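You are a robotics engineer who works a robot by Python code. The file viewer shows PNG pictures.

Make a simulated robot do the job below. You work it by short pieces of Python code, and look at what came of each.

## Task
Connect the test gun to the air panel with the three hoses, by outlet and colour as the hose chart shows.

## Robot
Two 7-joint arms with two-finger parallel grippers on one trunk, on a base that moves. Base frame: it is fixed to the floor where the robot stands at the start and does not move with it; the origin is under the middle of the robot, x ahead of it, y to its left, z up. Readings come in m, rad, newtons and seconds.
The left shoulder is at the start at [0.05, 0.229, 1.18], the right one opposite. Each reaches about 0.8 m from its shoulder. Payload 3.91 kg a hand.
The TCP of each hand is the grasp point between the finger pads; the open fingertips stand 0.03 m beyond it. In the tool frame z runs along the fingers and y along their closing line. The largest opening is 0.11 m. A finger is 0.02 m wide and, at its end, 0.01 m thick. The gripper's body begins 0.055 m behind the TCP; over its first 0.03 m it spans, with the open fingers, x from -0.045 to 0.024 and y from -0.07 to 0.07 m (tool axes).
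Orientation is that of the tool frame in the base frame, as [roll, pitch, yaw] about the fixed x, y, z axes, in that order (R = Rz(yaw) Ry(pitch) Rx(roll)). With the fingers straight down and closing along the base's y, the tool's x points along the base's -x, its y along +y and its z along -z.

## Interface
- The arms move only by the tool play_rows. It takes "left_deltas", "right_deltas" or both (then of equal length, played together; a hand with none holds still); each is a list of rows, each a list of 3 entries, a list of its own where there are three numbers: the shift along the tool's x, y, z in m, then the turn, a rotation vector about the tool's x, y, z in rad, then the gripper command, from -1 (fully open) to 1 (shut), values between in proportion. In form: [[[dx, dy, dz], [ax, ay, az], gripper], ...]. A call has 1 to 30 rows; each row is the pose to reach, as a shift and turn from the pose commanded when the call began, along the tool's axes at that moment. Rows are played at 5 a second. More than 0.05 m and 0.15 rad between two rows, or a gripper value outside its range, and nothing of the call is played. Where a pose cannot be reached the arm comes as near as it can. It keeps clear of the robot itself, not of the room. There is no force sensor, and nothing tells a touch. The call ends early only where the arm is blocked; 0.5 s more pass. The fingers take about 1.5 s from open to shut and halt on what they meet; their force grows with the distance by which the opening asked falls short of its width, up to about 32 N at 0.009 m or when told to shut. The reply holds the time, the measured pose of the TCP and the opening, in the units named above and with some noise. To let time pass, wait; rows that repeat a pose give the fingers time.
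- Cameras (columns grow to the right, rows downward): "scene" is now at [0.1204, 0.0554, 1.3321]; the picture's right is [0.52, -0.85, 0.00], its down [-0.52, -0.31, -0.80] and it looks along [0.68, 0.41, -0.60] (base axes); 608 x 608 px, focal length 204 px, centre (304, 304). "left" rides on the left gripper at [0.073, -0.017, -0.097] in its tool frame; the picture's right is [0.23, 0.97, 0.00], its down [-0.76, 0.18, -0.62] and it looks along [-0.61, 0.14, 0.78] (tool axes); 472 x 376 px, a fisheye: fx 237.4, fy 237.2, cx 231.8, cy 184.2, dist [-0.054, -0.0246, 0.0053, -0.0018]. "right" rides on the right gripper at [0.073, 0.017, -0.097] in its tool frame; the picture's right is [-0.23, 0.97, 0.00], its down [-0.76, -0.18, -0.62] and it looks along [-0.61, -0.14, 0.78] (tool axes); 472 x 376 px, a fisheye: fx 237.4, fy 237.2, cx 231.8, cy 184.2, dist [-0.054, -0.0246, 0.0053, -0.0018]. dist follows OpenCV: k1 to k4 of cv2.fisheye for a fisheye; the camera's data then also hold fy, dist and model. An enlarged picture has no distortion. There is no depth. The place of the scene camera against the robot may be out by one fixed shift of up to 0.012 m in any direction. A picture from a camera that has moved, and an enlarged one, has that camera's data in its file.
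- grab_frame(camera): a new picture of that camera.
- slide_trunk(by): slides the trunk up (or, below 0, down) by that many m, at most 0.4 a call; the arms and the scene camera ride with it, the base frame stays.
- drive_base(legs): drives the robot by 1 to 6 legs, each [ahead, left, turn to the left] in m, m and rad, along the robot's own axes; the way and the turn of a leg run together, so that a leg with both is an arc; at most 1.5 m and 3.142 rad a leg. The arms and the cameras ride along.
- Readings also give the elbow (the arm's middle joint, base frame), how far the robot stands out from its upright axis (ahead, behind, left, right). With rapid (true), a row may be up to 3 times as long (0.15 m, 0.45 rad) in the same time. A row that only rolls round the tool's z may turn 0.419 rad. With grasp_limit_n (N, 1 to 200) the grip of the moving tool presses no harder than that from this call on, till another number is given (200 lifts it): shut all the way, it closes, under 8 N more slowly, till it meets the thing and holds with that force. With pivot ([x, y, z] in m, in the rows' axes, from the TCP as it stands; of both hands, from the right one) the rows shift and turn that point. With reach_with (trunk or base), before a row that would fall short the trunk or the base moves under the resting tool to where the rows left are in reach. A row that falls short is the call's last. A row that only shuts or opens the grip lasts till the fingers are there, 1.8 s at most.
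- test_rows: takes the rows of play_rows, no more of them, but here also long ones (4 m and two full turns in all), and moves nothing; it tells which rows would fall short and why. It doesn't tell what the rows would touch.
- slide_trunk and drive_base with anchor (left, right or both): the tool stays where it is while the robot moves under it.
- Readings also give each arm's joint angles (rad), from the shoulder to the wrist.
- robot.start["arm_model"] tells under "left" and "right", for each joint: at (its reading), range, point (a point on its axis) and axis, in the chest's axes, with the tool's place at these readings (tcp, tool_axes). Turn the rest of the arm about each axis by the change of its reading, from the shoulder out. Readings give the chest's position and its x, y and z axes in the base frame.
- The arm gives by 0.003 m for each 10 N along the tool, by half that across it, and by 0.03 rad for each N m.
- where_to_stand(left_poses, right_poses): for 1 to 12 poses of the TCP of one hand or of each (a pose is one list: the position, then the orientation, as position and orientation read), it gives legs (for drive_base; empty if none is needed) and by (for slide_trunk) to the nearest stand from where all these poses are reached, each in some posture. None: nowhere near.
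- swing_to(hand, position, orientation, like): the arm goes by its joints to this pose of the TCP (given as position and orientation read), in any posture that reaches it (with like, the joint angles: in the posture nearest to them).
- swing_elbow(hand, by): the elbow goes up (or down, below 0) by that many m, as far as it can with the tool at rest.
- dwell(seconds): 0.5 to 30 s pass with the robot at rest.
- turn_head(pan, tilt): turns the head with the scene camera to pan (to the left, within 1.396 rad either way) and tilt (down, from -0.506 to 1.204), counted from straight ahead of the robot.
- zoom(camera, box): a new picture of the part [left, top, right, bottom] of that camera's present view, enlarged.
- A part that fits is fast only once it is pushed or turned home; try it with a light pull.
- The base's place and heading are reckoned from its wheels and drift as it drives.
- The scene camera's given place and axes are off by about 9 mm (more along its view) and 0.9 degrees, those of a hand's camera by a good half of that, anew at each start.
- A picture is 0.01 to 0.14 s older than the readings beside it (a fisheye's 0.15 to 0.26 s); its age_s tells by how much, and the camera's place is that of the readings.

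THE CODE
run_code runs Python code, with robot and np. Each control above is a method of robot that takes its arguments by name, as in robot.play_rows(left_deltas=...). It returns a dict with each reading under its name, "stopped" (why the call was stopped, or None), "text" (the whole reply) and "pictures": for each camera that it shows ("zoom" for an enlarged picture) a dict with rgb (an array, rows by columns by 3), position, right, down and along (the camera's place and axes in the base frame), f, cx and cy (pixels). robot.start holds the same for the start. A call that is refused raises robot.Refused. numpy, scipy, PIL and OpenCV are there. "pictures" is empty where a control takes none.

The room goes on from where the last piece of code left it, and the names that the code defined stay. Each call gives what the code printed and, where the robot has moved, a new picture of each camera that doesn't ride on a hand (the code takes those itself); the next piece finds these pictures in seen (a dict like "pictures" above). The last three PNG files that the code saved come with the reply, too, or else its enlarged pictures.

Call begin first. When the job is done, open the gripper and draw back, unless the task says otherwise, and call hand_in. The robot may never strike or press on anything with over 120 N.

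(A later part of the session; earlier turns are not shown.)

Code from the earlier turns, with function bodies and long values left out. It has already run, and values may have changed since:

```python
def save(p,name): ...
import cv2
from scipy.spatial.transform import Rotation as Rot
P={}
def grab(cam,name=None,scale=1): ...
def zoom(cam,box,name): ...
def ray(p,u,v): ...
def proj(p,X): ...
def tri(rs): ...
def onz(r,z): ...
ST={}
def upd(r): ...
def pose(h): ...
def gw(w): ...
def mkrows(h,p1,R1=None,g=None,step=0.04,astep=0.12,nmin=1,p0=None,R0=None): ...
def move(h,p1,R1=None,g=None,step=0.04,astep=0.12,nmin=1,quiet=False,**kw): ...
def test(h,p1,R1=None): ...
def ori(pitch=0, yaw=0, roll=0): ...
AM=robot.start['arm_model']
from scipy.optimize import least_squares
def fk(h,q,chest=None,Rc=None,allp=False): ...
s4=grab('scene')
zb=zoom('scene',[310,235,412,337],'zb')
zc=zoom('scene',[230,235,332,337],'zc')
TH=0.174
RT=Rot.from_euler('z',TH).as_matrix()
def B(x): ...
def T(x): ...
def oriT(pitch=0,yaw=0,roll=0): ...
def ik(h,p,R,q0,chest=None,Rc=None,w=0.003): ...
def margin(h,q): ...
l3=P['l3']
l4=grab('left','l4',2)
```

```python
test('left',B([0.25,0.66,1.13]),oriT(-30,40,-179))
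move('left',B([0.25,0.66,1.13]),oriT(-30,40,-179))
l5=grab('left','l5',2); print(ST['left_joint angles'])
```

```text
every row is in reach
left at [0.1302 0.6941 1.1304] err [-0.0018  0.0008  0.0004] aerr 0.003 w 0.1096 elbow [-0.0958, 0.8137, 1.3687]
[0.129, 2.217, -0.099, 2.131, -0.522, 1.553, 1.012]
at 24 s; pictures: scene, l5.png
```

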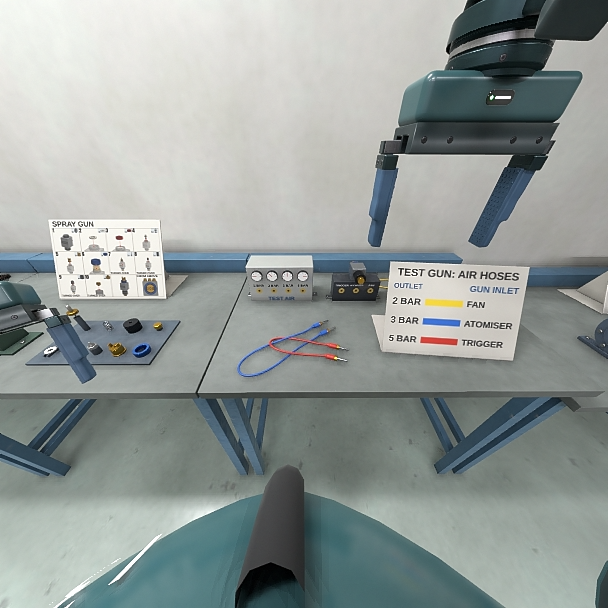

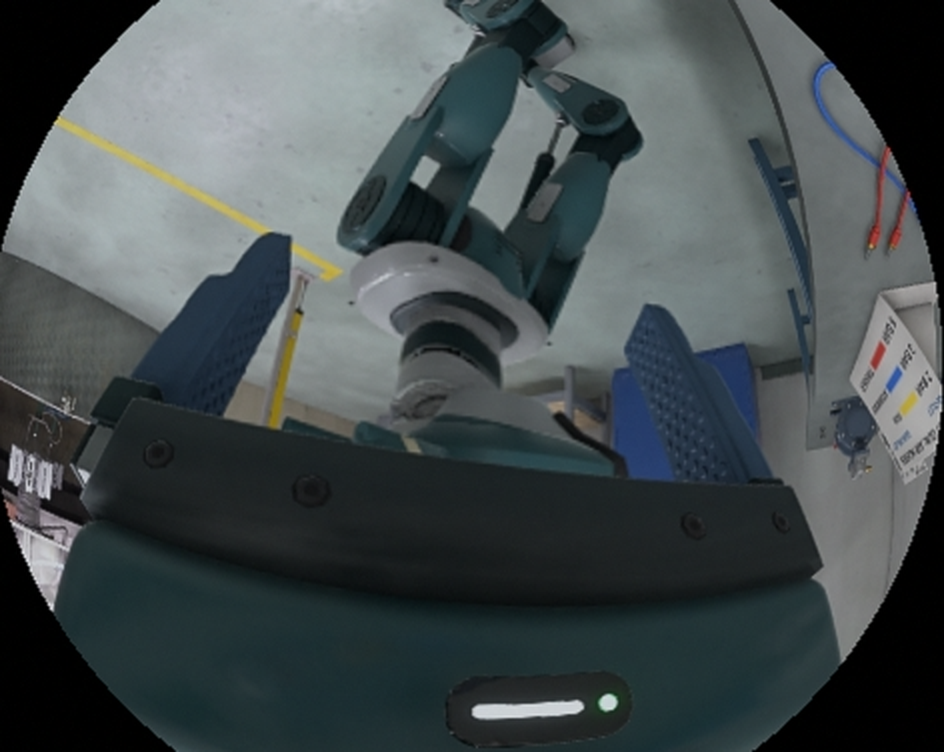

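```python
move('left',B([0.32,0.62,1.20]),oriT(0,0,-179))
def base_T():
    x,y,hd=ST['robot x, y, heading']; p=T([x,y,0]); return p[0],p[1],hd-TH
def drive_to(u,v,dh=0.0,**kw):
    x,y,hd=ST['robot x, y, heading']; d=B([u,v,0])[:2]-np.array([x,y])
    a=d[0]*np.cos(hd)+d[1]*np.sin(hd); l=-d[0]*np.sin(hd)+d[1]*np.cos(hd)
    legs=[[float(a),float(l),0.0]]
    if abs(TH+dh-hd)>0.02: legs.append([0,0,float(TH+dh-hd)])
    r=upd(robot.drive_base(legs=legs,**kw)); print('base',np.round(base_T(),4),ST['chest position']); return r
drive_to(0.0,0.20)
drive_to(0.13,0.20)
print(ST['stands out'])
```

```text
left at [0.2094 0.6655 1.2015] err [ 0.0016 -0.0005  0.0015] aerr 0.005 w 0.1096 elbow [-0.0704, 0.7872, 1.4031]
base [ 0.0061  0.1968 -0.005 ] [-0.0319, 0.1966, 1.1811]
base [0.1322 0.2036 0.001 ] [0.0904, 0.2209, 1.1804]
[0.421, 0.295, 0.518, 0.463]
at 30 s; pictures: scene
```

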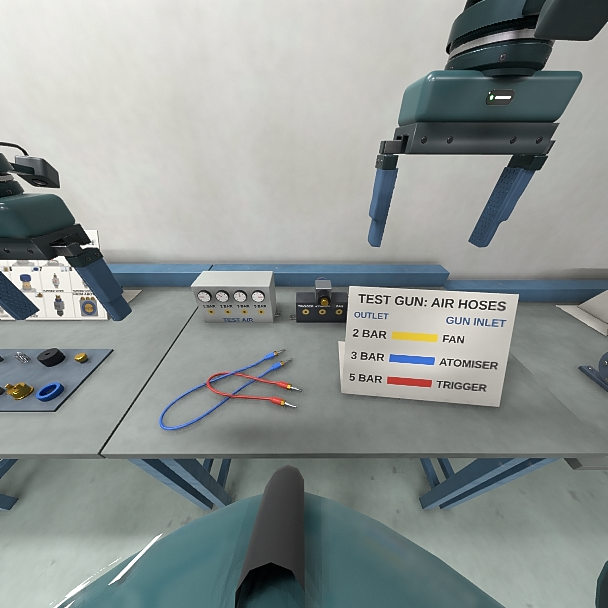

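```python
def oB(pitch=45,yaw=0,lean=0):
    # camera on the upper side; lean rolls the hand about the plug axis (heading yaw); lean>0 tips the wrist to the left
    return RT@Rot.from_euler('z',yaw,degrees=True).as_matrix()@Rot.from_euler('x',-lean,degrees=True).as_matrix()@ori(pitch,0,180)
def mT(h,p,R=None,**kw):
    kw.setdefault('quiet',False); q=kw.pop('quiet')
    r=move(h,B(p),R,quiet=True,**kw); pp,RR=pose(h)
    if R is None:R=RR
    if not q: print(h,'T',T(pp),'err',(T(pp)-np.array(p)),'aerr %.3f'%np.linalg.norm(Rot.from_matrix(RR.T@R).as_rotvec()),'w',ST[h+'_gripper_width'],'elbowT',T(ST[h+'_elbow']),'q',ST[h+'_joint angles'])
    return r
def tT(h,p,R=None): return test(h,B(p),R)
tT('left',[0.82,0.27,1.17],oB(50,-15))
```

```text
left hand would fall short: row 3 (row 3: joint 1, 2 at its end (1 is at the shoulder); short by 0.113 m and 0.227 rad; another posture of the arm reaches the last pose; with reach_with the robot looks for a place from which the rows are in reach)
at 30 s; pictures: scene
```

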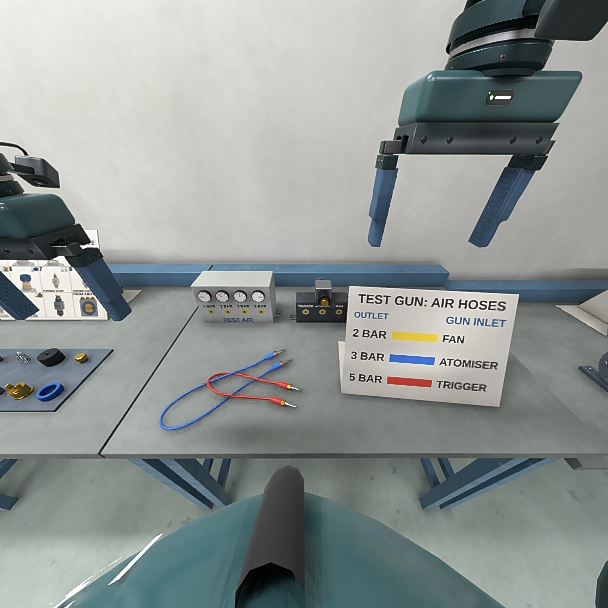

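```python
import time
def sols(h,p,R,n=25,chest=None,seed=0):
    rng=np.random.default_rng(seed); rg=np.array(AM[h]['range']); out=[]
    for i in range(n):
        q0=rng.uniform(rg[:,0]*0.8,rg[:,1]*0.8); q,e=ik(h,B(p),R,q0,chest,w=0.0005)
        if e<0.002:
            pts=fk(h,q,chest,allp=True)[2]; out.append((margin(h,q).min(),q,T(pts[3])))
    out.sort(key=lambda x:-x[0]); return out
t0=time.time()
for p,R in [([0.75,0.27,0.915],oB(45,0)),([0.82,0.27,1.17],oB(50,-15)),([0.52,0.29,0.88],oB(45,-100))]:
    print(p)
    for m,q,e in sols('left',p,R,20)[:8]: print('  %.2f'%m,q.round(2),e.round(2))
print(time.time()-t0)
```

```text
[0.75, 0.27, 0.915]
  0.71 [ 0.99  0.31 -1.15  1.44  0.33 -1.26 -2.1 ] [0.43 0.51 1.02]
  0.71 [ 0.99  0.31 -1.14  1.44  0.33 -1.26 -2.11] [0.43 0.51 1.02]
  0.61 [ 0.83  0.21 -0.88  1.44  0.17 -1.31 -2.3 ] [0.41 0.48 0.98]
  0.59 [ 0.8   0.19 -0.84  1.44  0.14 -1.31 -2.33] [0.41 0.47 0.98]
  0.40 [ 1.47  0.34 -1.86  1.44 -2.46  1.03  1.49] [0.47 0.52 1.15]
  0.38 [ 1.69  0.24 -2.18  1.44 -2.32  0.87  1.7 ] [0.48 0.49 1.2 ]
  0.25 [ 1.24  0.37 -1.52  1.44 -2.62  1.15  1.28] [0.46 0.52 1.09]
  0.17 [ 1.81  0.14 -2.39  1.44 -2.25  0.74  1.85] [0.48 0.46 1.24]
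[0.82, 0.27, 1.17]
  0.74 [ 1.84  0.34 -1.66  1.18 -1.87  0.96  0.73] [0.47 0.52 1.26]
  0.74 [ 1.7   0.34 -1.41  1.18 -2.04  1.08  0.66] [0.47 0.51 1.22]
  0.72 [ 1.62  0.32 -1.27  1.18 -2.13  1.15  0.62] [0.48 0.51 1.2 ]
  0.69 [ 1.96  0.32 -1.87  1.18 -1.72  0.84  0.76] [0.46 0.51 1.29]
  0.43 [ 1.54  0.29 -1.12  1.18  0.9  -1.22 -2.57] [0.48 0.5  1.18]
  0.43 [ 1.54  0.29 -1.11  1.18  0.89 -1.22 -2.58] [0.48 0.5  1.18]
  0.33 [ 1.36  0.16 -0.74  1.18 -2.53  1.38  0.4 ] [0.48 0.47 1.13]
  0.31 [ 1.35  0.14 -0.71  1.18 -2.55  1.39  0.38] [0.48 0.46 1.13]
[0.52, 0.29, 0.88]
  0.68 [ 1.28  0.87 -1.74  1.84  2.02 -0.75  2.  ] [0.38 0.66 1.12]
  0.68 [ 0.57  0.71 -0.8   1.84  1.54 -1.27  2.13] [0.32 0.62 0.98]
  0.68 [ 0.63  0.75 -0.89  1.84 -1.56  1.21 -1.01] [0.33 0.63 1.  ]
  0.68 [ 0.76  0.81 -1.07  1.84 -1.47  1.1  -1.02] [0.34 0.64 1.02]
  0.68 [ 0.76  0.81 -1.07  1.84 -1.47  1.1  -1.02] [0.34 0.64 1.02]
  0.68 [ 0.79  0.82 -1.11  1.84 -1.45  1.07 -1.02] [0.34 0.65 1.03]
  0.68 [ 1.01  0.87 -1.4   1.84 -1.31  0.92 -1.06] [0.36 0.66 1.07]
  0.68 [ 1.26  0.87 -1.71  1.84 -1.14  0.76 -1.13] [0.38 0.66 1.11]
14.445414304733276
at 30 s; pictures: none, as the robot has not moved
```

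```python
def swing(h,p,R,like):
    q,e=ik(h,B(p),R,np.array(like,float)); print('ik',q.round(2),e)
    r=upd(robot.swing_to(hand=h,position=list(map(float,B(p))),orientation=list(map(float,Rot.from_matrix(R).as_euler('xyz'))),like=list(map(float,q))))
    print(h,T(pose(h)[0]),ST[h+'_joint angles'],T(ST[h+'_elbow'])); return r
swing('left',[0.64,0.45,1.18],oB(45,-15),[1.7,0.7,-1.7,1.7,-1.9,0.9,0.7])
tT('left',[0.86,0.25,1.15],oB(50,-15))
```

```text
ik [ 1.95  1.13 -1.57  2.   -1.75  1.18  0.69] 2.5275255650611152e-05
left [0.6394 0.4496 1.1792] [1.957, 1.129, -1.566, 2.0, -1.74, 1.189, 0.684] [0.3177 0.7002 1.2331]
every row is in reach
at 34 s; pictures: scene
```

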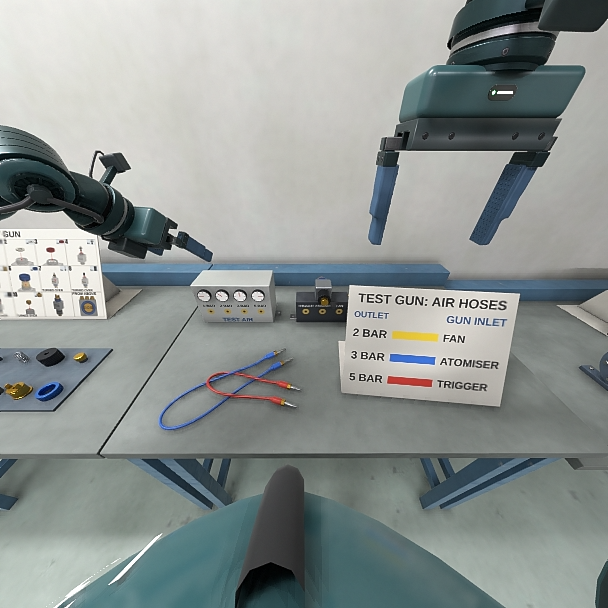

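```python
def gp(h,name,scale=2):
    p=grab(h,name,scale); p['tool']=pose(h); return p
l6=gp('left','l6')
mT('left',[0.88,0.25,1.15],oB(50,-15))
time.sleep(0.4)
l7=gp('left','l7')
```

```text
left T [0.8809 0.2518 1.1496] err [ 0.0009  0.0018 -0.0004] aerr 0.009 w 0.1096 elbowT [0.4853 0.4381 1.2326] q [1.731, 0.094, -1.559, 0.691, -1.824, 0.901, 0.431]
at 36 s; pictures: scene, l6.png, l7.png
```

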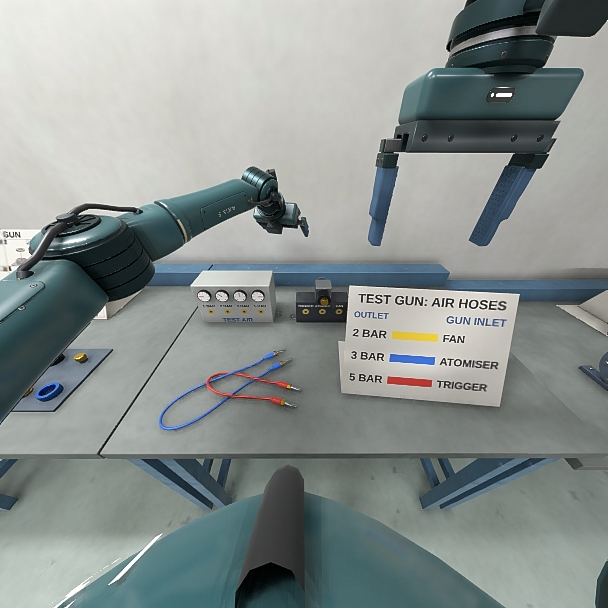

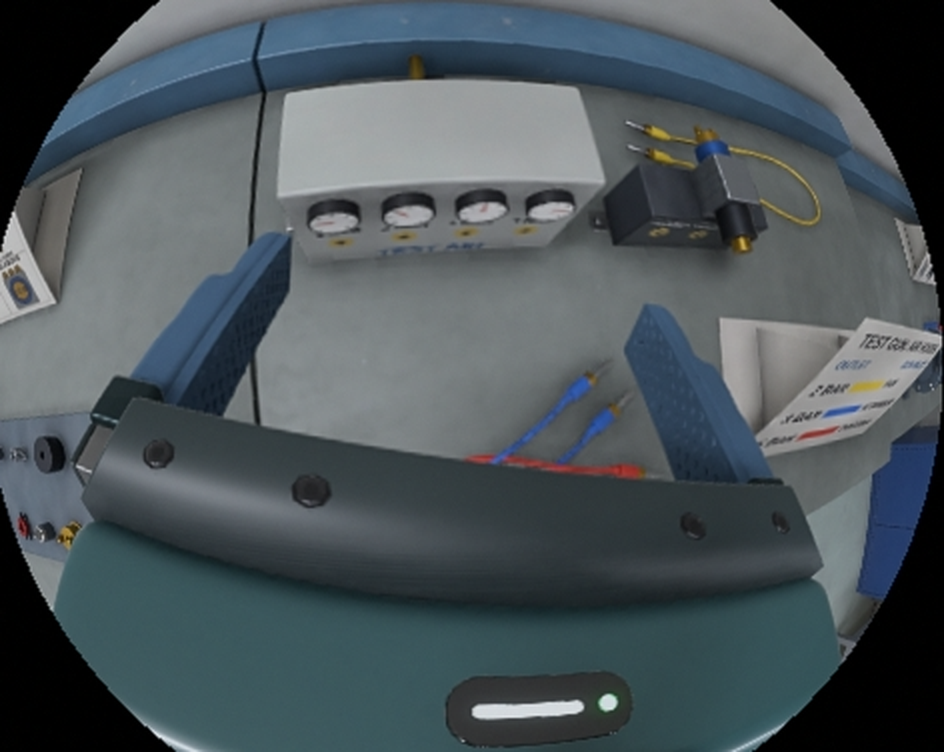

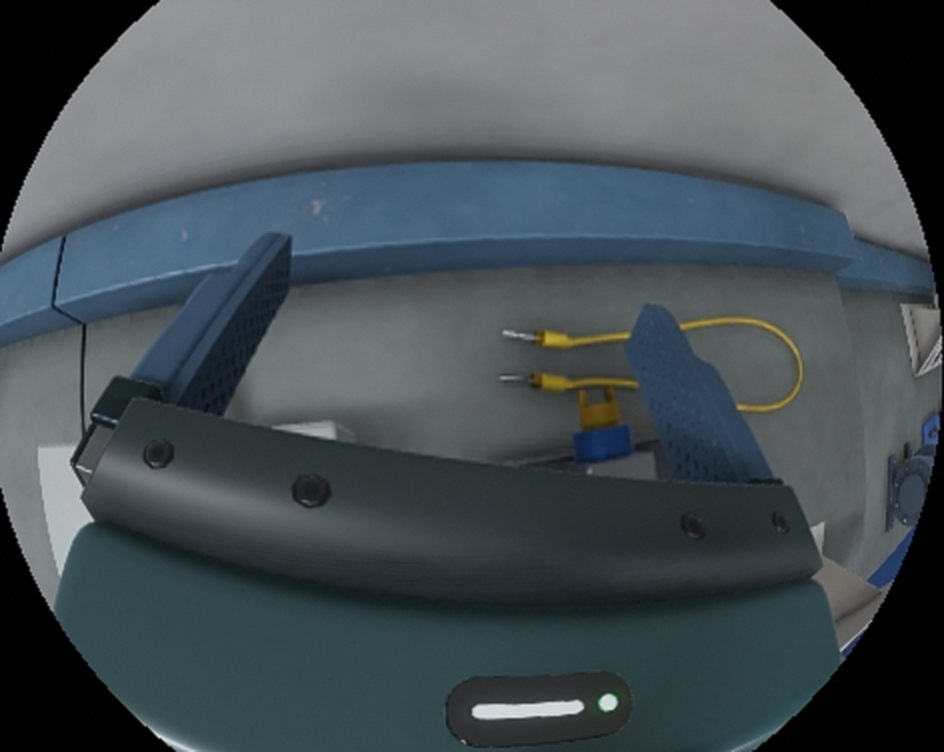

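```python
def tri2(*a):
    X,e=tri([ray(p,u/2-0.25,v/2-0.25) if p.get('model')=='fisheye' else ray(p,u,v) for p,u,v in a]); return T(X),e
s5=grab('scene');P['s5']=s5
for n,a,b in [('y far tip',(627,123),(502,333)),('y far nut',(648,130),(540,338)),('y near tip',(629,147),(499,378)),('y near nut',(649,152),(536,381)),('gun back tip',(703,128),(597,390)),('blue cap',(712,146),(602,437))]:
    print(n,tri2((l6,*a),(l7,*b)))
for uv in [(802,370),(740,320),(760,410),(630,336),(640,384),(575,342),(572,382),(560,264),(300,285)]: print(uv,T(onz(ray(l7,uv[0]/2,uv[1]/2),0.853)))
print('chart TL',tri2((l6,866,318),(s5,349,286)))
print('chart BL',tri2((l6,752,455),(s5,341,393)))
print('chart foot',tri2((l6,720,318),(s5,339,341)))
print('nozzle',tri2((l6,741,250),(s5,324,302)))
print('panel TR front',tri2((l6,605,181),(s5,271,285)))
zoom('left',[230,120,420,260],'zf')
```

```text
y far tip (array([0.9525, 0.1618, 0.8775]), [0.0005, 0.0005])
y far nut (array([0.9473, 0.1281, 0.8759]), [0.0015, 0.0015])
y near tip (array([0.9132, 0.1701, 0.8781]), [0.0001, 0.0001])
y near nut (array([0.9089, 0.1392, 0.8784]), [0.0023, 0.0023])
gun back tip (array([0.8856, 0.1345, 0.9851]), [0.0024, 0.0024])
blue cap (array([0.8547, 0.1415, 0.996 ]), [0.0031, 0.0031])
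(802, 370) [ 0.8861 -0.2746  0.853 ]
(740, 320) [ 0.9591 -0.1556  0.853 ]
(760, 410) [ 0.8458 -0.1648  0.853 ]
(630, 336) [0.947  0.0173 0.853 ]
(640, 384) [0.8965 0.0148 0.853 ]
(575, 342) [0.9446 0.0819 0.853 ]
(572, 382) [0.9059 0.0915 0.853 ]
(560, 264) [1.0268 0.0834 0.853 ]
(300, 285) [1.0196 0.3404 0.853 ]
chart TL (array([0.6559, 0.097 , 1.094 ]), [0.0088, 0.0088])
chart BL (array([0.5235, 0.1035, 0.9037]), [0.0232, 0.0232])
chart foot (array([0.6939, 0.0902, 0.8711]), [0.008, 0.008])
nozzle (array([0.743 , 0.1399, 0.9811]), [0.0063, 0.0063])
panel TR front (array([0.7856, 0.2982, 1.009 ]), [0.0029, 0.0029])
at 36 s; pictures: zf.png
```

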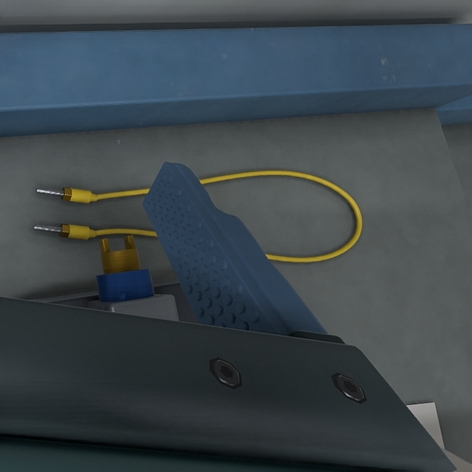

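```python
print('disc screw',tri2((l4,545,433),(l5,434,259)))
mT('left',[0.68,0.36,1.15],oB(55,-15))
mT('left',[0.64,0.36,1.04],oB(60,-10))
time.sleep(0.4)
l8=gp('left','l8')
t0=time.time(); r=robot.zoom(camera='left',box=[180,60,259,139]); print(time.time()-t0,r.keys()); z=r['pictures']['zoom']; save(z,'z1.png'); print({k:v for k,v in z.items() if k!='rgb'}); print({k:v for k,v in l8.items() if k!='rgb'})
```

```text
disc screw (array([-0.0038,  0.4483,  0.874 ]), [0.0011, 0.0011])
left T [0.681  0.3575 1.1512] err [ 0.001  -0.0025  0.0012] aerr 0.008 w 0.1096 elbowT [0.3819 0.6618 1.2387] q [1.847, 0.892, -1.637, 2.005, -2.15, 1.04, 1.056]
left T [0.6386 0.3614 1.0374] err [-0.0014  0.0014 -0.0026] aerr 0.005 w 0.1096 elbowT [0.379  0.6686 1.1736] q [1.564, 0.942, -1.744, 2.229, -2.737, 1.11, 1.466]
1.3555772304534912 dict_keys(['stopped', 'text', '4.85 times; it has an f, cx and cy of its own', 'pictures'])
{'position': array([0.5188, 0.4834, 1.1495]), 'right': array([ 0.1136, -0.973 ,  0.201 ]), 'down': array([-0.9202, -0.1794, -0.348 ]), 'along': array([ 0.3747, -0.1454, -0.9157]), 'f': 1150.6, 'cx': 305.8, 'cy': 694.3, 'age_s': 0.167}
{'position': array([0.5188, 0.4834, 1.1495]), 'right': array([ 0.1136, -0.973 ,  0.201 ]), 'down': array([-0.9202, -0.1794, -0.348 ]), 'along': array([ 0.3747, -0.1454, -0.9157]), 'f': 237.4, 'cx': 231.8, 'cy': 184.2, 'fy': 237.2, 'dist': array([-0.054 , -0.0246,  0.0053, -0.0018]), 'model': 'fisheye', 'age_s': 0.167, 'tool': (array([0.5664, 0.4665, 1.0374]), array([[ 0.5002, -0.0024,  0.8659],
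       [ 0.0025, -1.    , -0.0043],
       [ 0.8659,  0.0043, -0.5002]]))}
at 39 s; pictures: scene, l8.png, z1.png
```

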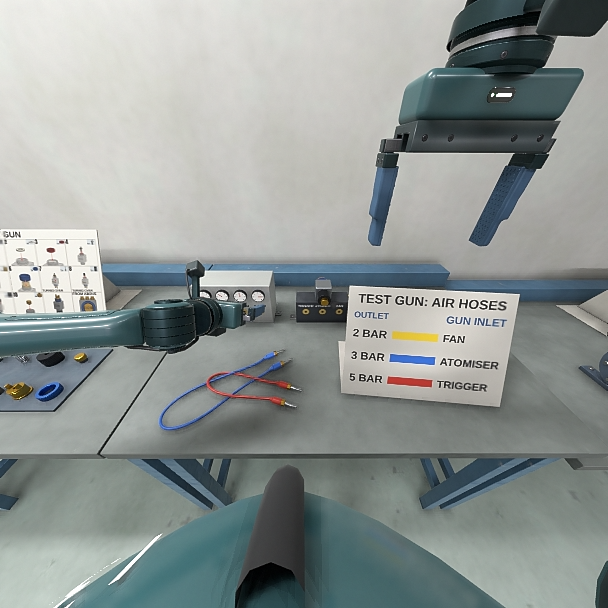

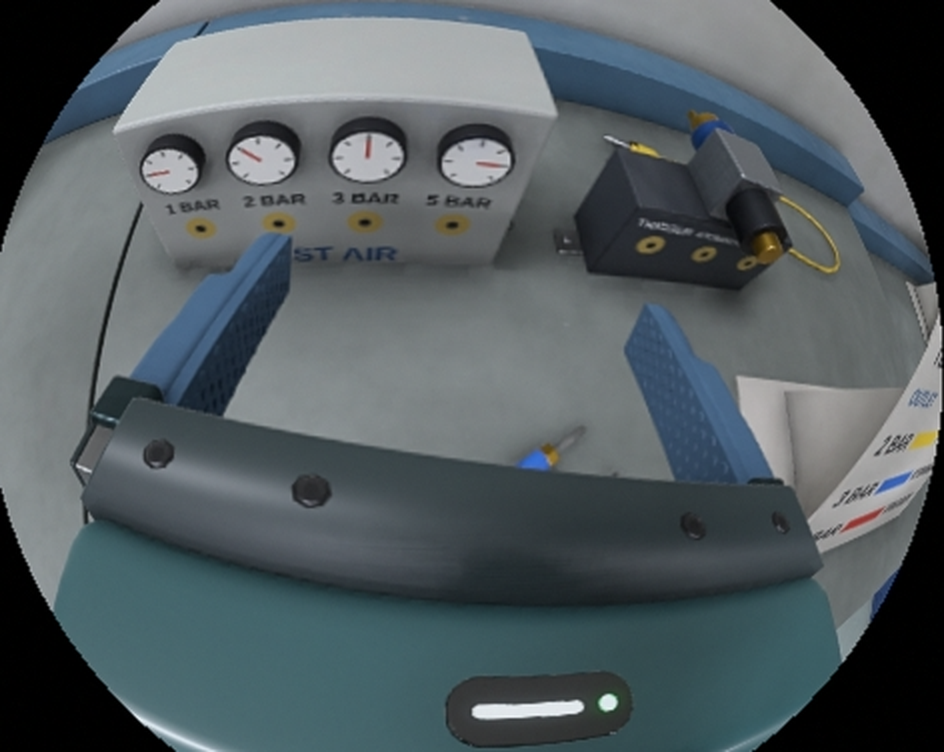

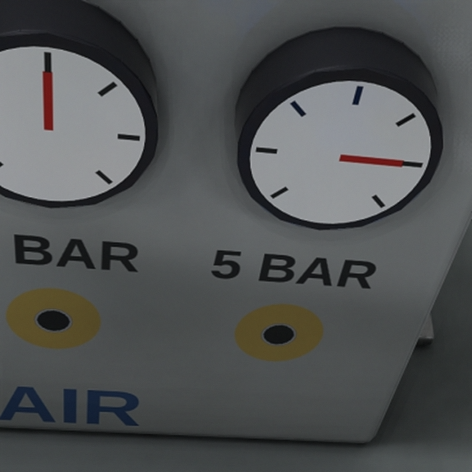

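```python
SOCK={'1':[0.787,0.513,0.915],'2':[0.787,0.456,0.915],'3':[0.787,0.399,0.915],'5':[0.787,0.342,0.915],'T':[0.787,0.197,0.915],'A':[0.787,0.14,0.915],'F':[0.787,0.083,0.915]}
for k,uv in zip('1235TAF',[(201,228),(278,223),(365,222),(451,225),(650,244),(703,254),(747,263)]):
    o,d=ray(l8,uv[0]/2-.25,uv[1]/2-.25);o=T(o);d=T(d); SOCK[k]=o+d*(0.787-o[0])/d[0]; print(k,SOCK[k])
def rings(img,amin=60):
    im=np.asarray(img).astype(np.float32); g=cv2.GaussianBlur(im,(0,0),1.0)
    yel=(g[...,0]+g[...,1])/2-g[...,2]; s=yel/(g.sum(2)/3+10)
    return g,s
def find_hole(z,guess,thr=None):
    g,s=rings(z['rgb']); base=np.median(s)
    m=((s-base)>(thr or 0.3)).astype(np.uint8)
    cs,hi=cv2.findContours(m,cv2.RETR_CCOMP,cv2.CHAIN_APPROX_NONE); best=None
    if hi is None: return None
    for i,c in enumerate(cs):
        par=hi[0][i][3]
        if par<0 or len(c)<15: continue
        ai=cv2.contourArea(c); ao=cv2.contourArea(cs[par])
        if not(0.07<ai/ao<0.3) or ai<25: continue
        e=cv2.fitEllipse(c); eo=cv2.fitEllipse(cs[par])
        if np.hypot(e[0][0]-eo[0][0],e[0][1]-eo[0][1])>0.06*max(eo[1]): continue
        if abs(ao/(np.pi*eo[1][0]*eo[1][1]/4)-1)>0.04: continue
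        dist=np.hypot(e[0][0]-guess[0],e[0][1]-guess[1])
        if dist<1.2*max(eo[1]) and (best is None or dist<best[0]): best=(dist,np.array(e[0]),e,eo)
    return best
OBS=[]
def zbox(cam,c,half):
    W,H=(608,608) if cam=='scene' else (472,376)
    x=int(round(np.clip(c[0]-half,0,W-2*half)));y=int(round(np.clip(c[1]-half,0,H-2*half)))
    return [x,y,x+2*half,y+2*half]
def zat(cam,X,half=40,name=None,p=None):
    if p is None:p=grab(cam)
    z=robot.zoom(camera=cam,box=zbox(cam,proj(p,B(X)),half))['pictures']['zoom']; z['cam']=cam
    if cam!='scene': z['tool']=pose(cam)
    if name:P[name]=z;save(z,name+'.png')
    return z
def collect(cam,keys='1235TAF',tag=0):
    time.sleep(0.3); p=grab(cam); got=[]
    for k in keys:
        c=proj(p,B(SOCK[k]))
        if cam!='scene' and not(25<c[0]<447 and 15<c[1]<225 and np.hypot(c[0]-232,c[1]-184)<200): continue
        z=zat(cam,SOCK[k],40 if cam!='scene' else 50,p=p); b=find_hole(z,proj(z,B(SOCK[k])))
        if b is None: continue
        o,d=ray(z,*b[1]); OBS.append(dict(cam=cam,k=k,o=o,d=d,R=pose(cam)[1] if cam!='scene' else np.array([p['right'],p['down'],p['along']]).T,tag=tag,f=z['f'],e=b[2],eo=b[3])); got.append(k)
    print('got',got)
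collect('left',tag=0)
for o in OBS: print(o['k'],np.round(o['e'][1],1),np.round(o['eo'][1],1),o['f'])
```

```text
1 [0.787  0.5067 0.9006]
2 [0.787  0.4489 0.9027]
3 [0.787  0.3903 0.9043]
5 [0.787  0.3339 0.9057]
T [0.787  0.1832 0.9123]
A [0.787 0.128 0.913]
F [0.787  0.0727 0.9148]
got ['1', '2', '3', '5', 'T', 'A']
1 [15.3 30.9] [34.  73.2] 694.0
2 [20.8 36. ] [46.  87.3] 939.5
3 [24.4 38. ] [56.6 90.3] 1114.6
5 [25.1 38.5] [57.9 91.2] 1201.7
T [13.9 30.2] [36.3 77.5] 973.4
A [10.7 26.5] [26.3 66.1] 823.9
at 39 s; pictures: 072_zoom.png, 073_zoom.png, 074_zoom.png
```

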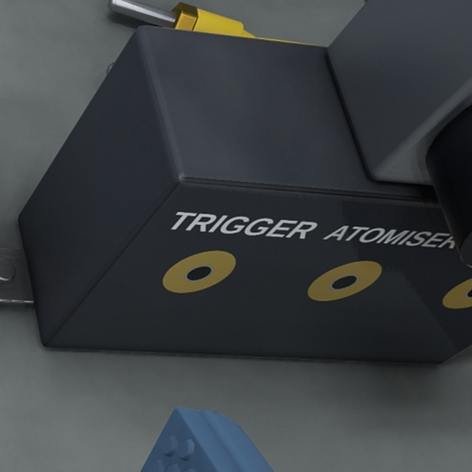

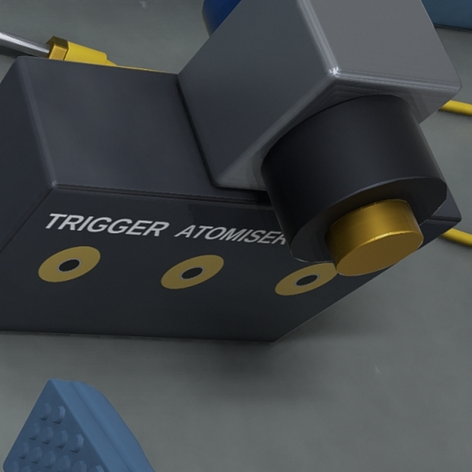

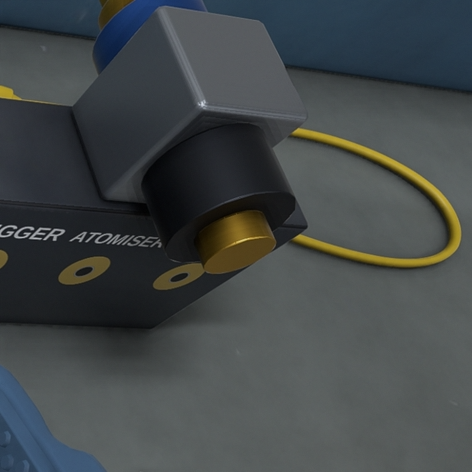

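```python
def ok(h,p,R):
    rows=mkrows(h,B(p),R,None,0.06,0.2)[:30]
    t=robot.test_rows(**{h+'_deltas':rows})['text']
    if 'every row is in reach' in t: return True
    print('  not ok',p,t[:260]); return False
for i,(p,a) in enumerate([([0.66,0.30,1.01],(50,0,0)),([0.69,0.44,0.99],(45,18,0)),([0.68,0.40,1.01],(52,0,-20)),([0.68,0.36,1.01],(52,-5,28)),([0.68,0.30,0.99],(55,-45,0)),([0.69,0.27,0.98],(45,-15,10)),([0.64,0.45,1.10],(68,-25,0)),([0.60,0.30,1.16],(50,8,0))]):
    if ok('left',p,oB(*a)):
        mT('left',p,oB(*a),quiet=True); print(i,T(pose('left')[0]),ST['left_joint angles']); collect('left',tag=i+1)
l9=gp('left','l9')
```

```text
0 [0.6601 0.3011 1.0099] [1.559, 0.6, -1.714, 1.997, -2.525, 1.36, 1.56]
got ['1', '2', '3', '5', 'T', 'A']
1 [0.6899 0.4386 0.9897] [1.569, 0.831, -1.733, 1.895, -2.419, 1.328, 1.55]
got ['1', '2', '3', '5', 'T']
2 [0.6792 0.3981 1.0098] [1.641, 0.756, -1.838, 2.002, -2.588, 1.393, 1.276]
got ['1', '2', '3', '5']
3 [0.6812 0.3626 1.0115] [1.436, 0.976, -1.616, 2.004, -2.505, 0.724, 1.607]
got ['2', '3', '5', 'T', 'A']
4 [0.68   0.2995 0.9893] [1.693, 0.799, -1.997, 1.85, -2.234, 0.347, 0.768]
got ['2', 'T', 'A']
5 [0.6893 0.2684 0.9789] [1.559, 0.611, -1.77, 1.812, -2.332, 0.88, 1.34]
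got ['3', '5', 'T', 'A']
6 [0.6408 0.451  1.0973] [1.691, 1.368, -1.751, 2.18, -2.41, 0.471, 0.904]
got ['1', '2', '3', '5', 'T', 'A']
7 [0.5994 0.2981 1.1644] [1.967, 0.555, -1.602, 2.115, -2.056, 1.653, 1.667]
got ['1', '2', '3', '5', 'T', 'A']
at 52 s; pictures: scene, l9.png
```

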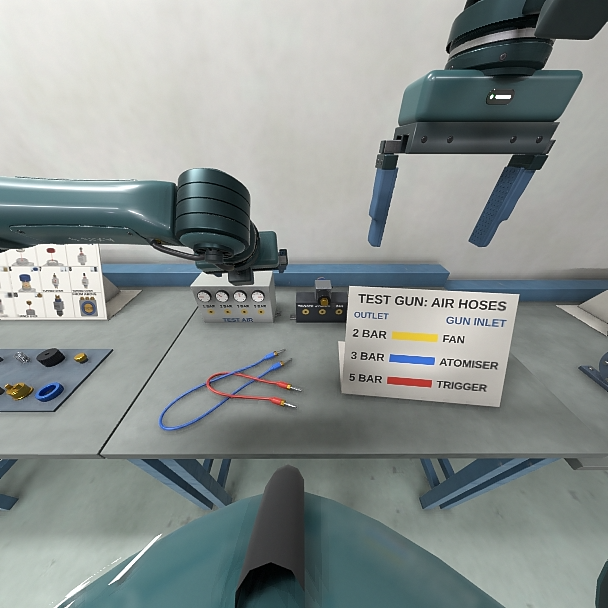

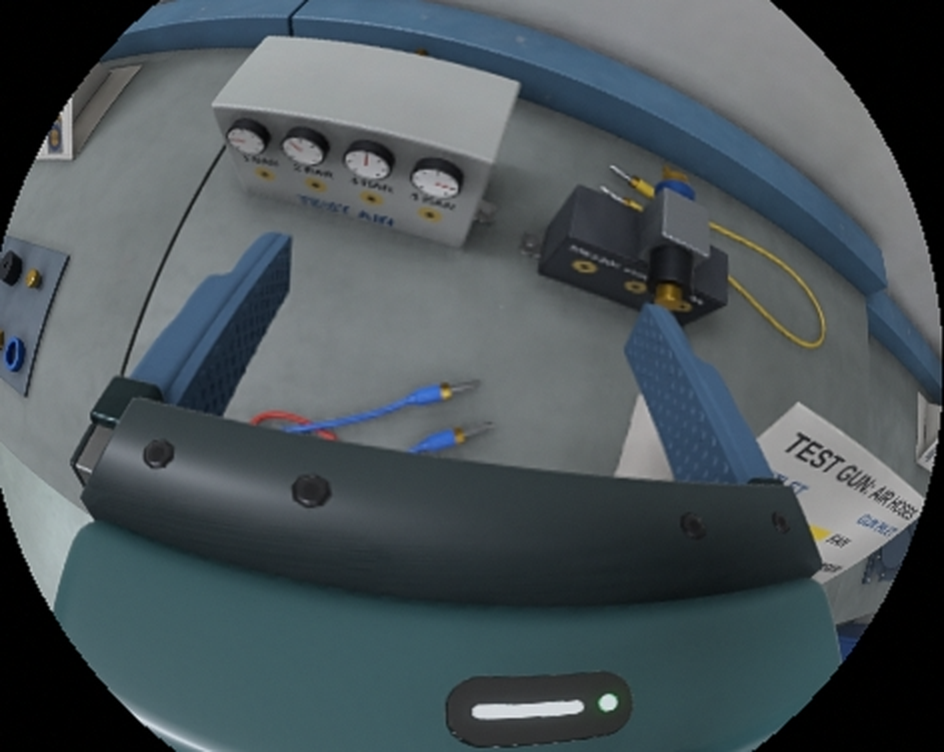

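```python
CAL={'left':np.zeros(6),'right':np.zeros(6),'scene':np.zeros(6)}
def corr(o,d,R,c):
    return o+R@c[:3], R@Rot.from_rotvec(c[3:]).apply(R.T@d)
def solve(obs,cams,keys,fixed={}):
    def un(x):
        C=dict(CAL); 
        for i,c in enumerate(cams): C[c]=x[6*i:6*i+6]
        X=dict(fixed)
        for i,k in enumerate(keys): X[k]=x[6*len(cams)+3*i:6*len(cams)+3*i+3]
        return C,X
    def res(x,prior=True):
        C,X=un(x); r=[]
        for ob in obs:
            o,d=corr(ob['o'],ob['d'],ob['R'],C[ob['cam']]); v=B(X[ob['k']])-o; r+=list(T(v-d*(v@d))*1000)
        if prior:
            for c in cams: r+=list(C[c][:3]/0.005*0.3)+list(C[c][3:]/0.008*0.3)
        return np.array(r)
    x0=np.r_[np.concatenate([CAL[c] for c in cams]),np.concatenate([SOCK[k] for k in keys]) if keys else []]
    s=least_squares(res,x0,x_scale=0.001); C,X=un(s.x); r=res(s.x,False).reshape(-1,3)
    cov=np.linalg.inv(s.jac.T@s.jac)*0.3**2
    return C,X,r,np.sqrt(np.diag(cov))
C,X,r,sd=solve(OBS,['left'],list('1235TA'))
print(C['left'],sd); 
for k in X: print(k,X[k])
print('rms',np.sqrt((r**2).sum(1).mean()))
for ob,e in zip(OBS,r): print(ob['tag'],ob['k'],e.round(2),end=' | ')
```

```text
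[-0.0055 -0.0011  0.0006 -0.0078  0.      0.0135] [0.0003 0.0003 0.0002 0.0007 0.0006 0.0007 0.0004 0.0003 0.0005 0.0004
 0.0002 0.0005 0.0003 0.0002 0.0004 0.0003 0.0002 0.0004 0.0003 0.0004
 0.0004 0.0003 0.0005 0.0005]
1 [0.7738 0.5005 0.9116]
2 [0.7729 0.4455 0.9137]
3 [0.7733 0.3911 0.913 ]
5 [0.7739 0.3366 0.9128]
T [0.7748 0.1906 0.9131]
A [0.7745 0.1369 0.9144]
rms 1.22649313062252
0 1 [-0.34  0.56  0.  ] | 0 2 [-0.07  0.73  0.13] | 0 3 [-0.29  0.63 -0.22] | 0 5 [-0.18  0.72 -0.3 ] | 0 T [ 0.3   0.92 -0.56] | 0 A [ 0.44  0.72 -0.44] | 1 1 [-0.2   0.06 -0.08] | 1 2 [-0.23  0.67  0.24] | 1 3 [-0.36  0.43 -0.1 ] | 1 5 [-0.26  0.3  -0.15] | 1 T [ 0.06  0.69 -0.38] | 1 A [ 0.35  0.73 -0.39] | 2 1 [1.26 0.71 0.88] | 2 2 [ 1.12 -0.2   0.62] | 2 3 [ 0.72 -0.75  0.62] | 2 5 [ 0.5  -1.07  0.88] | 2 T [ 0.06 -1.03  1.4 ] | 3 1 [-1.01  0.8  -0.14] | 3 2 [-0.84  1.18 -0.13] | 3 3 [-0.74  0.94 -0.39] | 3 5 [-0.43  0.71 -0.4 ] | 4 2 [0.14 0.87 0.14] | 4 3 [-0.25  0.42 -0.26] | 4 5 [-0.41  0.29 -0.41] | 4 T [-0.66  0.54 -1.14] | 4 A [-0.87  0.16 -0.84] | 5 2 [-0.3  -1.29 -0.91] | 5 T [-0.15 -1.36  0.99] | 5 A [ 0.08 -1.33  1.48] | 6 3 [ 1.14 -0.13  0.52] | 6 5 [ 0.74 -0.04  0.38] | 6 T [-0.57 -0.35 -0.06] | 6 A [-1.26 -0.9   0.2 ] | 7 1 [-1.32 -0.84 -0.88] | 7 2 [-0.85 -1.12 -0.36] | 7 3 [-0.64 -0.59 -0.2 ] | 7 5 [-0.11 -0.09 -0.02] | 7 T [ 1.56  0.97 -0.03] | 7 A [2.05 0.75 0.38] | 8 1 [ 1.6  -1.3   0.22] | 8 2 [ 1.03 -0.84  0.27] | 8 3 [ 0.43 -0.96  0.03] | 8 5 [ 0.15 -0.83  0.03] | 8 T [-0.61 -0.36 -0.22] | 8 A [-0.8  -0.14 -0.39] |
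at 52 s; pictures: none, as the robot has not moved
```

```python
for i in range(4):
    r=robot.grab_frame(camera='left'); p=r['pictures']['left']; print(p['position'],p['along'],p['right'],[k for k in r.keys()])
for i in range(4):
    r=upd(robot.dwell(seconds=0.5)); print(r['left_position'],r['left_orientation'],r['chest position'],r['robot x, y, heading'])
Rm={'left':np.array([[0.23,0.97,0],[-0.76,0.18,-0.62],[-0.61,0.14,0.78]]).T}
for ob in OBS:
    if ob['k']=='5': print(ob['tag'],ob['o'])
def solve2(obs,keys,extra):
    A=np.array([l8['right'],l8['down'],l8['along']]).T; M=l8['tool'][1].T@A
    def res(x):
        c=x[:6]; X={k:x[6+3*i:9+3*i] for i,k in enumerate(keys)}; e=x[6+3*len(keys):]; r=[]
        for ob in obs:
            Rc=ob['R']@M; dc=Rc.T@ob['d']; xy=dc[:2]/dc[2]
            if extra>=1: xy=xy*(1+e[0])
            if extra>=2: xy=xy*(1+e[1]*(xy@xy))
            d=Rc@np.r_[xy,1]; d/=np.linalg.norm(d)
            o,d=corr(ob['o'],d,ob['R'],c); v=B(X[ob['k']])-o; r+=list(T(v-d*(v@d))*1000)
        return np.array(r)
    x0=np.r_[np.zeros(6),np.concatenate([SOCK[k] for k in keys]),np.zeros(extra)]
    s=least_squares(res,x0,x_scale=0.001); print(s.x[:6],s.x[6+3*len(keys):],np.sqrt((s.fun**2).sum()/len(obs))); print(s.x[6:6+3*len(keys)].reshape(-1,3))
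solve2(OBS,list('1235TA'),1);solve2(OBS,list('1235TA'),2)
```

```text
[0.5094 0.4061 1.2827] [ 0.2382 -0.0693 -0.9688] [ 0.443  -0.8799  0.1719] ['stopped', 'text', 'taken', 'pictures']
[0.5094 0.4061 1.2827] [ 0.2382 -0.0693 -0.9688] [ 0.443  -0.8799  0.1719] ['stopped', 'text', 'taken', 'pictures']
[0.5094 0.4061 1.2827] [ 0.2382 -0.0693 -0.9688] [ 0.443  -0.8799  0.1719] ['stopped', 'text', 'taken', 'pictures']
[0.5094 0.4061 1.2827] [ 0.2382 -0.0693 -0.9688] [ 0.443  -0.8799  0.1719] ['stopped', 'text', 'taken', 'pictures']
[0.5393, 0.3987, 1.1634] [3.139, -0.869, 0.315] [0.0918, 0.2194, 1.181] [0.0954, 0.2234, 0.175]
[0.5393, 0.3986, 1.1633] [3.139, -0.869, 0.315] [0.0918, 0.2194, 1.181] [0.0954, 0.2234, 0.175]
[0.5393, 0.3987, 1.1634] [3.139, -0.869, 0.315] [0.0918, 0.2193, 1.181] [0.0954, 0.2234, 0.175]
[0.5393, 0.3987, 1.1634] [3.139, -0.869, 0.315] [0.0918, 0.2193, 1.181] [0.0954, 0.2234, 0.175]
0 [0.5188 0.4834 1.1495]
1 [0.5684 0.4218 1.1288]
2 [0.5809 0.5575 1.1106]
3 [0.5748 0.4801 1.1259]
4 [0.5697 0.5419 1.1062]
6 [0.6198 0.4234 1.0966]
7 [0.4957 0.5886 1.2024]
8 [0.5094 0.4061 1.2827]
[-0.0039 -0.0016 -0.0033 -0.007   0.005   0.0124] [-0.0205] 1.1196566301929705
[[0.7733 0.4996 0.9122]
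 [0.7726 0.4452 0.914 ]
 [0.773  0.391  0.9135]
 [0.7739 0.3366 0.9128]
 [0.7751 0.1909 0.9127]
 [0.7747 0.1377 0.9143]]
[-0.0042 -0.0015 -0.0028 -0.0069  0.0049  0.0124] [-0.0199  0.0032] 1.1170645254971936
[[0.7731 0.4995 0.9126]
 [0.7725 0.4452 0.9142]
 [0.773  0.391  0.9135]
 [0.7739 0.3365 0.9127]
 [0.775  0.1911 0.9129]
 [0.7747 0.1378 0.9143]]
at 54 s; pictures: scene
```

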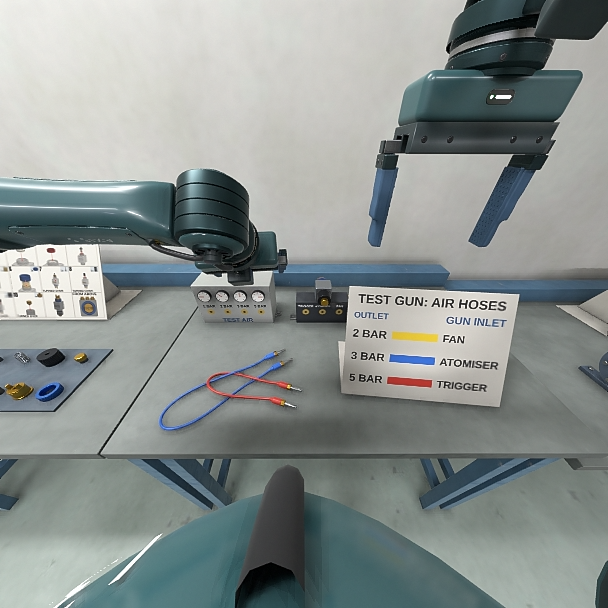

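```python
def settle(s=1.0): return upd(robot.dwell(seconds=s))
OBS0=OBS; OBS=[]
for i,(p,a) in enumerate([([0.60,0.30,1.16],(50,8,0)),([0.64,0.36,1.04],(60,-10,0)),([0.66,0.30,1.01],(50,0,0)),([0.69,0.44,0.99],(45,18,0)),([0.68,0.40,1.01],(52,0,-20)),([0.68,0.36,1.01],(52,-5,28)),([0.68,0.30,0.99],(55,-45,0)),([0.69,0.27,0.98],(45,-15,10)),([0.64,0.45,1.10],(68,-25,0))]):
    if ok('left',p,oB(*a)):
        mT('left',p,oB(*a),quiet=True); a0=T(pose('left')[0]); settle(1.5); print(i,a0,T(pose('left')[0])-a0,ST['chest position']); collect('left',tag=i)
C,X,r,sd=solve(OBS,['left'],list('1235TA'))
print(C['left']); 
for k in X: print(k,X[k])
print('rms',np.sqrt((r**2).sum(1).mean()))
for ob,e in zip(OBS,r): print(ob['tag'],ob['k'],e.round(2),end=' | ')
solve2(OBS,list('1235TA'),1)
```

```text
0 [0.6007 0.3    1.16  ] [0. 0. 0.] [0.0918, 0.2193, 1.181]
got ['1', '2', '3', '5', 'T', 'A']
1 [0.6397 0.3604 1.0398] [0.     0.0002 0.0001] [0.093, 0.2219, 1.1793]
got ['1', '3', '5', 'T', 'A']
2 [0.6611 0.3021 1.0106] [-0.0008 -0.0003  0.0004] [0.0931, 0.2216, 1.1771]
got ['1', '2', '3', '5', 'T', 'A']
3 [0.6878 0.4401 0.9889] [ 0.0002 -0.0003  0.0007] [0.0915, 0.221, 1.1822]
got ['1', '2', '3', '5', 'T']
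4 [0.6809 0.3978 1.0098] [-0.0001  0.0001 -0.0003] [0.0924, 0.2209, 1.1775]
got ['1', '2', '3', '5', 'T']
5 [0.6803 0.3609 1.0119] [0.     0.0001 0.    ] [0.0916, 0.2202, 1.1804]
got ['2', '3', '5', 'T', 'A']
6 [0.6783 0.3011 0.9887] [ 0.0017 -0.0015 -0.0004] [0.0916, 0.2202, 1.18]
got ['2', 'T', 'A']
7 [0.6899 0.27   0.9792] [ 0.0001 -0.      0.0002] [0.0934, 0.2191, 1.1837]
got ['3', '5', 'T', 'A']
8 [0.64   0.4533 1.1015] [ 0.0003 -0.0001 -0.0004] [0.0924, 0.2214, 1.1801]
got ['1', '2', '3', '5', 'T', 'A']
[-0.0035 -0.0015  0.0026 -0.0073  0.0025  0.0134]
1 [0.7787 0.5015 0.9097]
2 [0.7796 0.4463 0.9096]
3 [0.7793 0.3911 0.9104]
5 [0.7796 0.3359 0.9104]
T [0.7802 0.1879 0.9111]
A [0.7807 0.1327 0.911 ]
rms 0.6852403640483198
0 1 [0.07 0.07 0.08] | 0 2 [ 0.38 -0.27  0.12] | 0 3 [0.22 0.12 0.15] | 0 5 [ 0.16 -0.18  0.08] | 0 T [-0.03 -0.61  0.19] | 0 A [-0.07 -0.61  0.26] | 1 1 [0.22 0.08 0.21] | 1 3 [0.32 0.14 0.25] | 1 5 [0.32 0.16 0.21] | 1 T [0.26 0.18 0.05] | 1 A [ 0.32  0.39 -0.17] | 2 1 [0.17 0.3  0.36] | 2 2 [0.5  0.21 0.46] | 2 3 [0.3  0.65 0.42] | 2 5 [0.33 0.69 0.27] | 2 T [ 0.49  0.88 -0.21] | 2 A [ 0.58  1.   -0.48] | 3 1 [ 0.01 -0.27 -0.07] | 3 2 [ 0.34 -0.16  0.2 ] | 3 3 [ 0.19 -0.23  0.18] | 3 5 [ 0.19 -0.2   0.23] | 3 T [ 0.4  -0.06  0.32] | 4 1 [-0.04 -0.5  -0.32] | 4 2 [ 0.1  -0.43 -0.08] | 4 3 [-0.13  0.15 -0.07] | 4 5 [-0.2   0.41 -0.2 ] | 4 T [-0.23  1.01 -1.05] | 5 2 [-0.98  0.07 -0.63] | 5 3 [-1.09 -0.06 -0.7 ] | 5 5 [-1.02 -0.03 -0.65] | 5 T [-1.08 -0.29 -0.35] | 5 A [-0.98 -0.17 -0.38] | 6 2 [-0.23  0.32  0.04] | 6 T [ 0.11 -0.24  0.26] | 6 A [ 0.15 -0.18  0.29] | 7 3 [ 0.38 -0.75 -0.12] | 7 5 [ 0.39 -0.74  0.11] | 7 T [ 0.2  -0.45  0.42] | 7 A [ 0.27 -0.13  0.27] | 8 1 [-0.42  0.32 -0.26] | 8 2 [-0.11  0.26 -0.12] | 8 3 [-0.19 -0.04 -0.11] | 8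 5 [-0.17 -0.1  -0.05] | 8 T [-0.12 -0.41  0.36] | 8 A [-0.27 -0.3   0.2 ] | [-0.004  -0.0014  0.0039 -0.0076  0.0008  0.0138] [0.0069] 0.664297284250522
[[0.7789 0.5018 0.9095]
 [0.7798 0.4464 0.9094]
 [0.7794 0.3912 0.9103]
 [0.7796 0.3359 0.9105]
 [0.7802 0.1878 0.9112]
 [0.7807 0.1324 0.911 ]]
at 79 s; pictures: scene, 245_zoom.png, 246_zoom.png, 247_zoom.png
```

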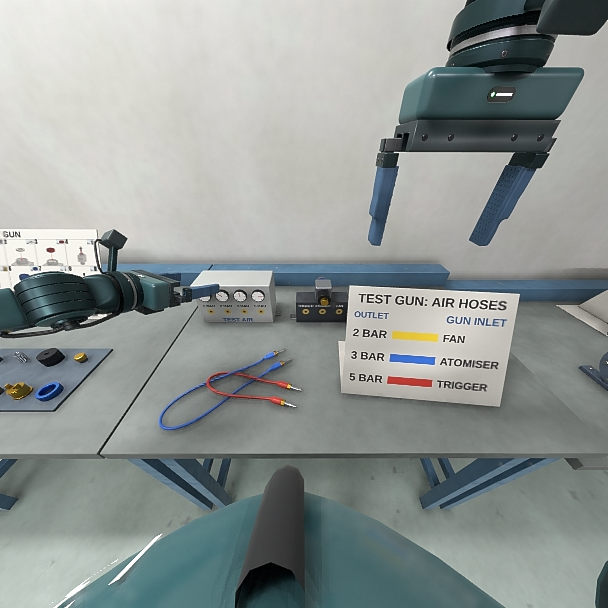

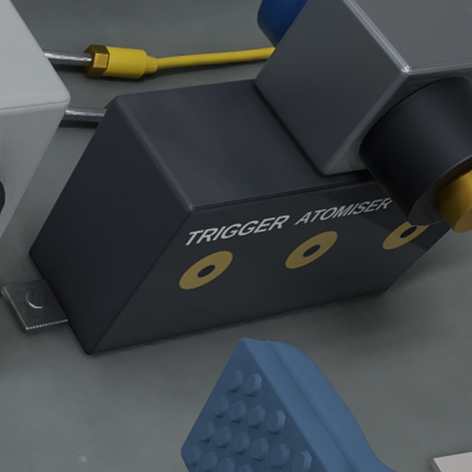

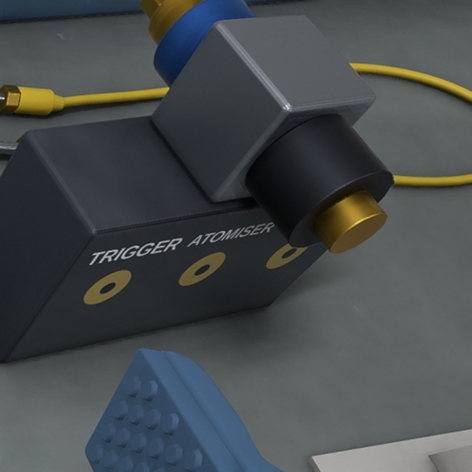

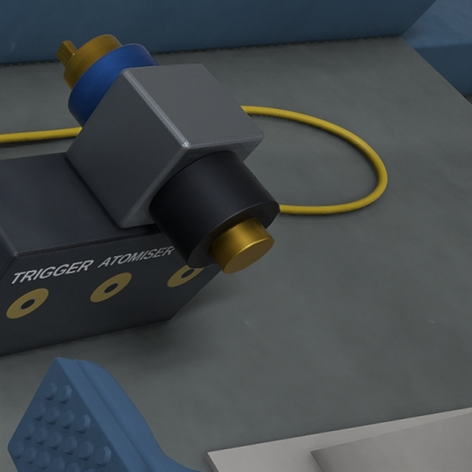

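```python
CAL['left']=C['left']; 
for k in X: SOCK[k]=X[k].copy()
SOCK['F']=2*X['A']-X['T']
for p in (l6,l7,l8,l9): p['cam']='left'
def gp(h,name=None,scale=2):
    p=grab(h,name,scale); p['cam']=h
    if h!='scene': p['tool']=pose(h)
    return p
def frameR(p): return p['tool'][1] if p['cam']!='scene' else np.array([p['right'],p['down'],p['along']]).T
def cray(p,u,v):
    o,d=corr(*ray(p,u,v),frameR(p),CAL[p['cam']]); return T(o),T(d)
def cproj(p,X):
    R=frameR(p); c=CAL[p['cam']]; v=B(X)-(p['position']+R@c[:3]); v=R@Rot.from_rotvec(-c[3:]).apply(R.T@v)
    return proj(p,p['position']+v)
def fr(p,u,v): return cray(p,u/2-.25,v/2-.25)
def zat(cam,X,half=40,name=None,p=None):
    if p is None:p=gp(cam)
    p['cam']=cam
    if cam!='scene': p['tool']=pose(cam)
    z=robot.zoom(camera=cam,box=zbox(cam,cproj(p,X),half))['pictures']['zoom']; z['cam']=cam
    if cam!='scene': z['tool']=pose(cam)
    if name:P[name]=z;save(z,name+'.png')
    return z
print('chart TL',tri([fr(l6,866,318),fr(l9,799,402)]))
print('chart foot',tri([fr(l6,720,318),fr(l8,736,376),fr(l9,639,394)]))
print('nozzle tip',tri([fr(l6,741,250),fr(l8,769,255),fr(l9,669,302)]))
print('panel TR',tri([fr(l6,605,181),fr(l8,557,116),fr(l9,494,161)]))
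print('panel BR',tri([fr(l6,545,248),fr(l8,492,264),fr(l9,463,247)]))
print('gun BL',tri([fr(l6,613,244),fr(l8,589,272),fr(l9,539,273)]))
for n,a,b in [('y far tip',(627,123),(502,333)),('y far nut',(648,130),(540,338)),('y near tip',(629,147),(499,378)),('y near nut',(649,152),(536,381)),('gun back tip',(703,128),(597,390))]:
    print(n,tri([fr(l6,*a),fr(l7,*b)]))
mT('left',[0.56,0.36,1.02],oB(45,-70)); settle()
l10=gp('left','l10')
za1=zat('left',[0.51,0.25,0.868],45,'za1')
```

```text
chart TL (array([0.6541, 0.1004, 1.0983]), [0.0001, 0.0001])
chart foot (array([0.6926, 0.0949, 0.8754]), [0.0023, 0.0018, 0.0009])
nozzle tip (array([0.7417, 0.1368, 0.9794]), [0.0007, 0.0018, 0.0012])
panel TR (array([0.7799, 0.3025, 1.0136]), [0.0017, 0.002, 0.0018])
panel BR (array([0.7768, 0.302 , 0.8736]), [0.0017, 0.0012, 0.0008])
gun BL (array([0.7799, 0.2227, 0.8703]), [0.0013, 0.0012, 0.0009])
y far tip (array([0.951 , 0.1619, 0.8731]), [0.003, 0.003])
y far nut (array([0.9454, 0.128 , 0.8707]), [0.001, 0.001])
y near tip (array([0.9118, 0.1708, 0.8733]), [0.0026, 0.0026])
y near nut (array([0.9073, 0.1396, 0.8729]), [0.0001, 0.0001])
gun back tip (array([0.8836, 0.1342, 0.9789]), [0.0001, 0.0001])
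left T [0.5593 0.3578 1.021 ] err [-0.0007 -0.0022  0.001 ] aerr 0.004 w 0.1096 elbowT [0.3179 0.7058 1.2214] q [1.911, 1.138, -2.056, 2.093, -1.152, 0.625, -0.534]
at 82 s; pictures: scene, l10.png, za1.png
```

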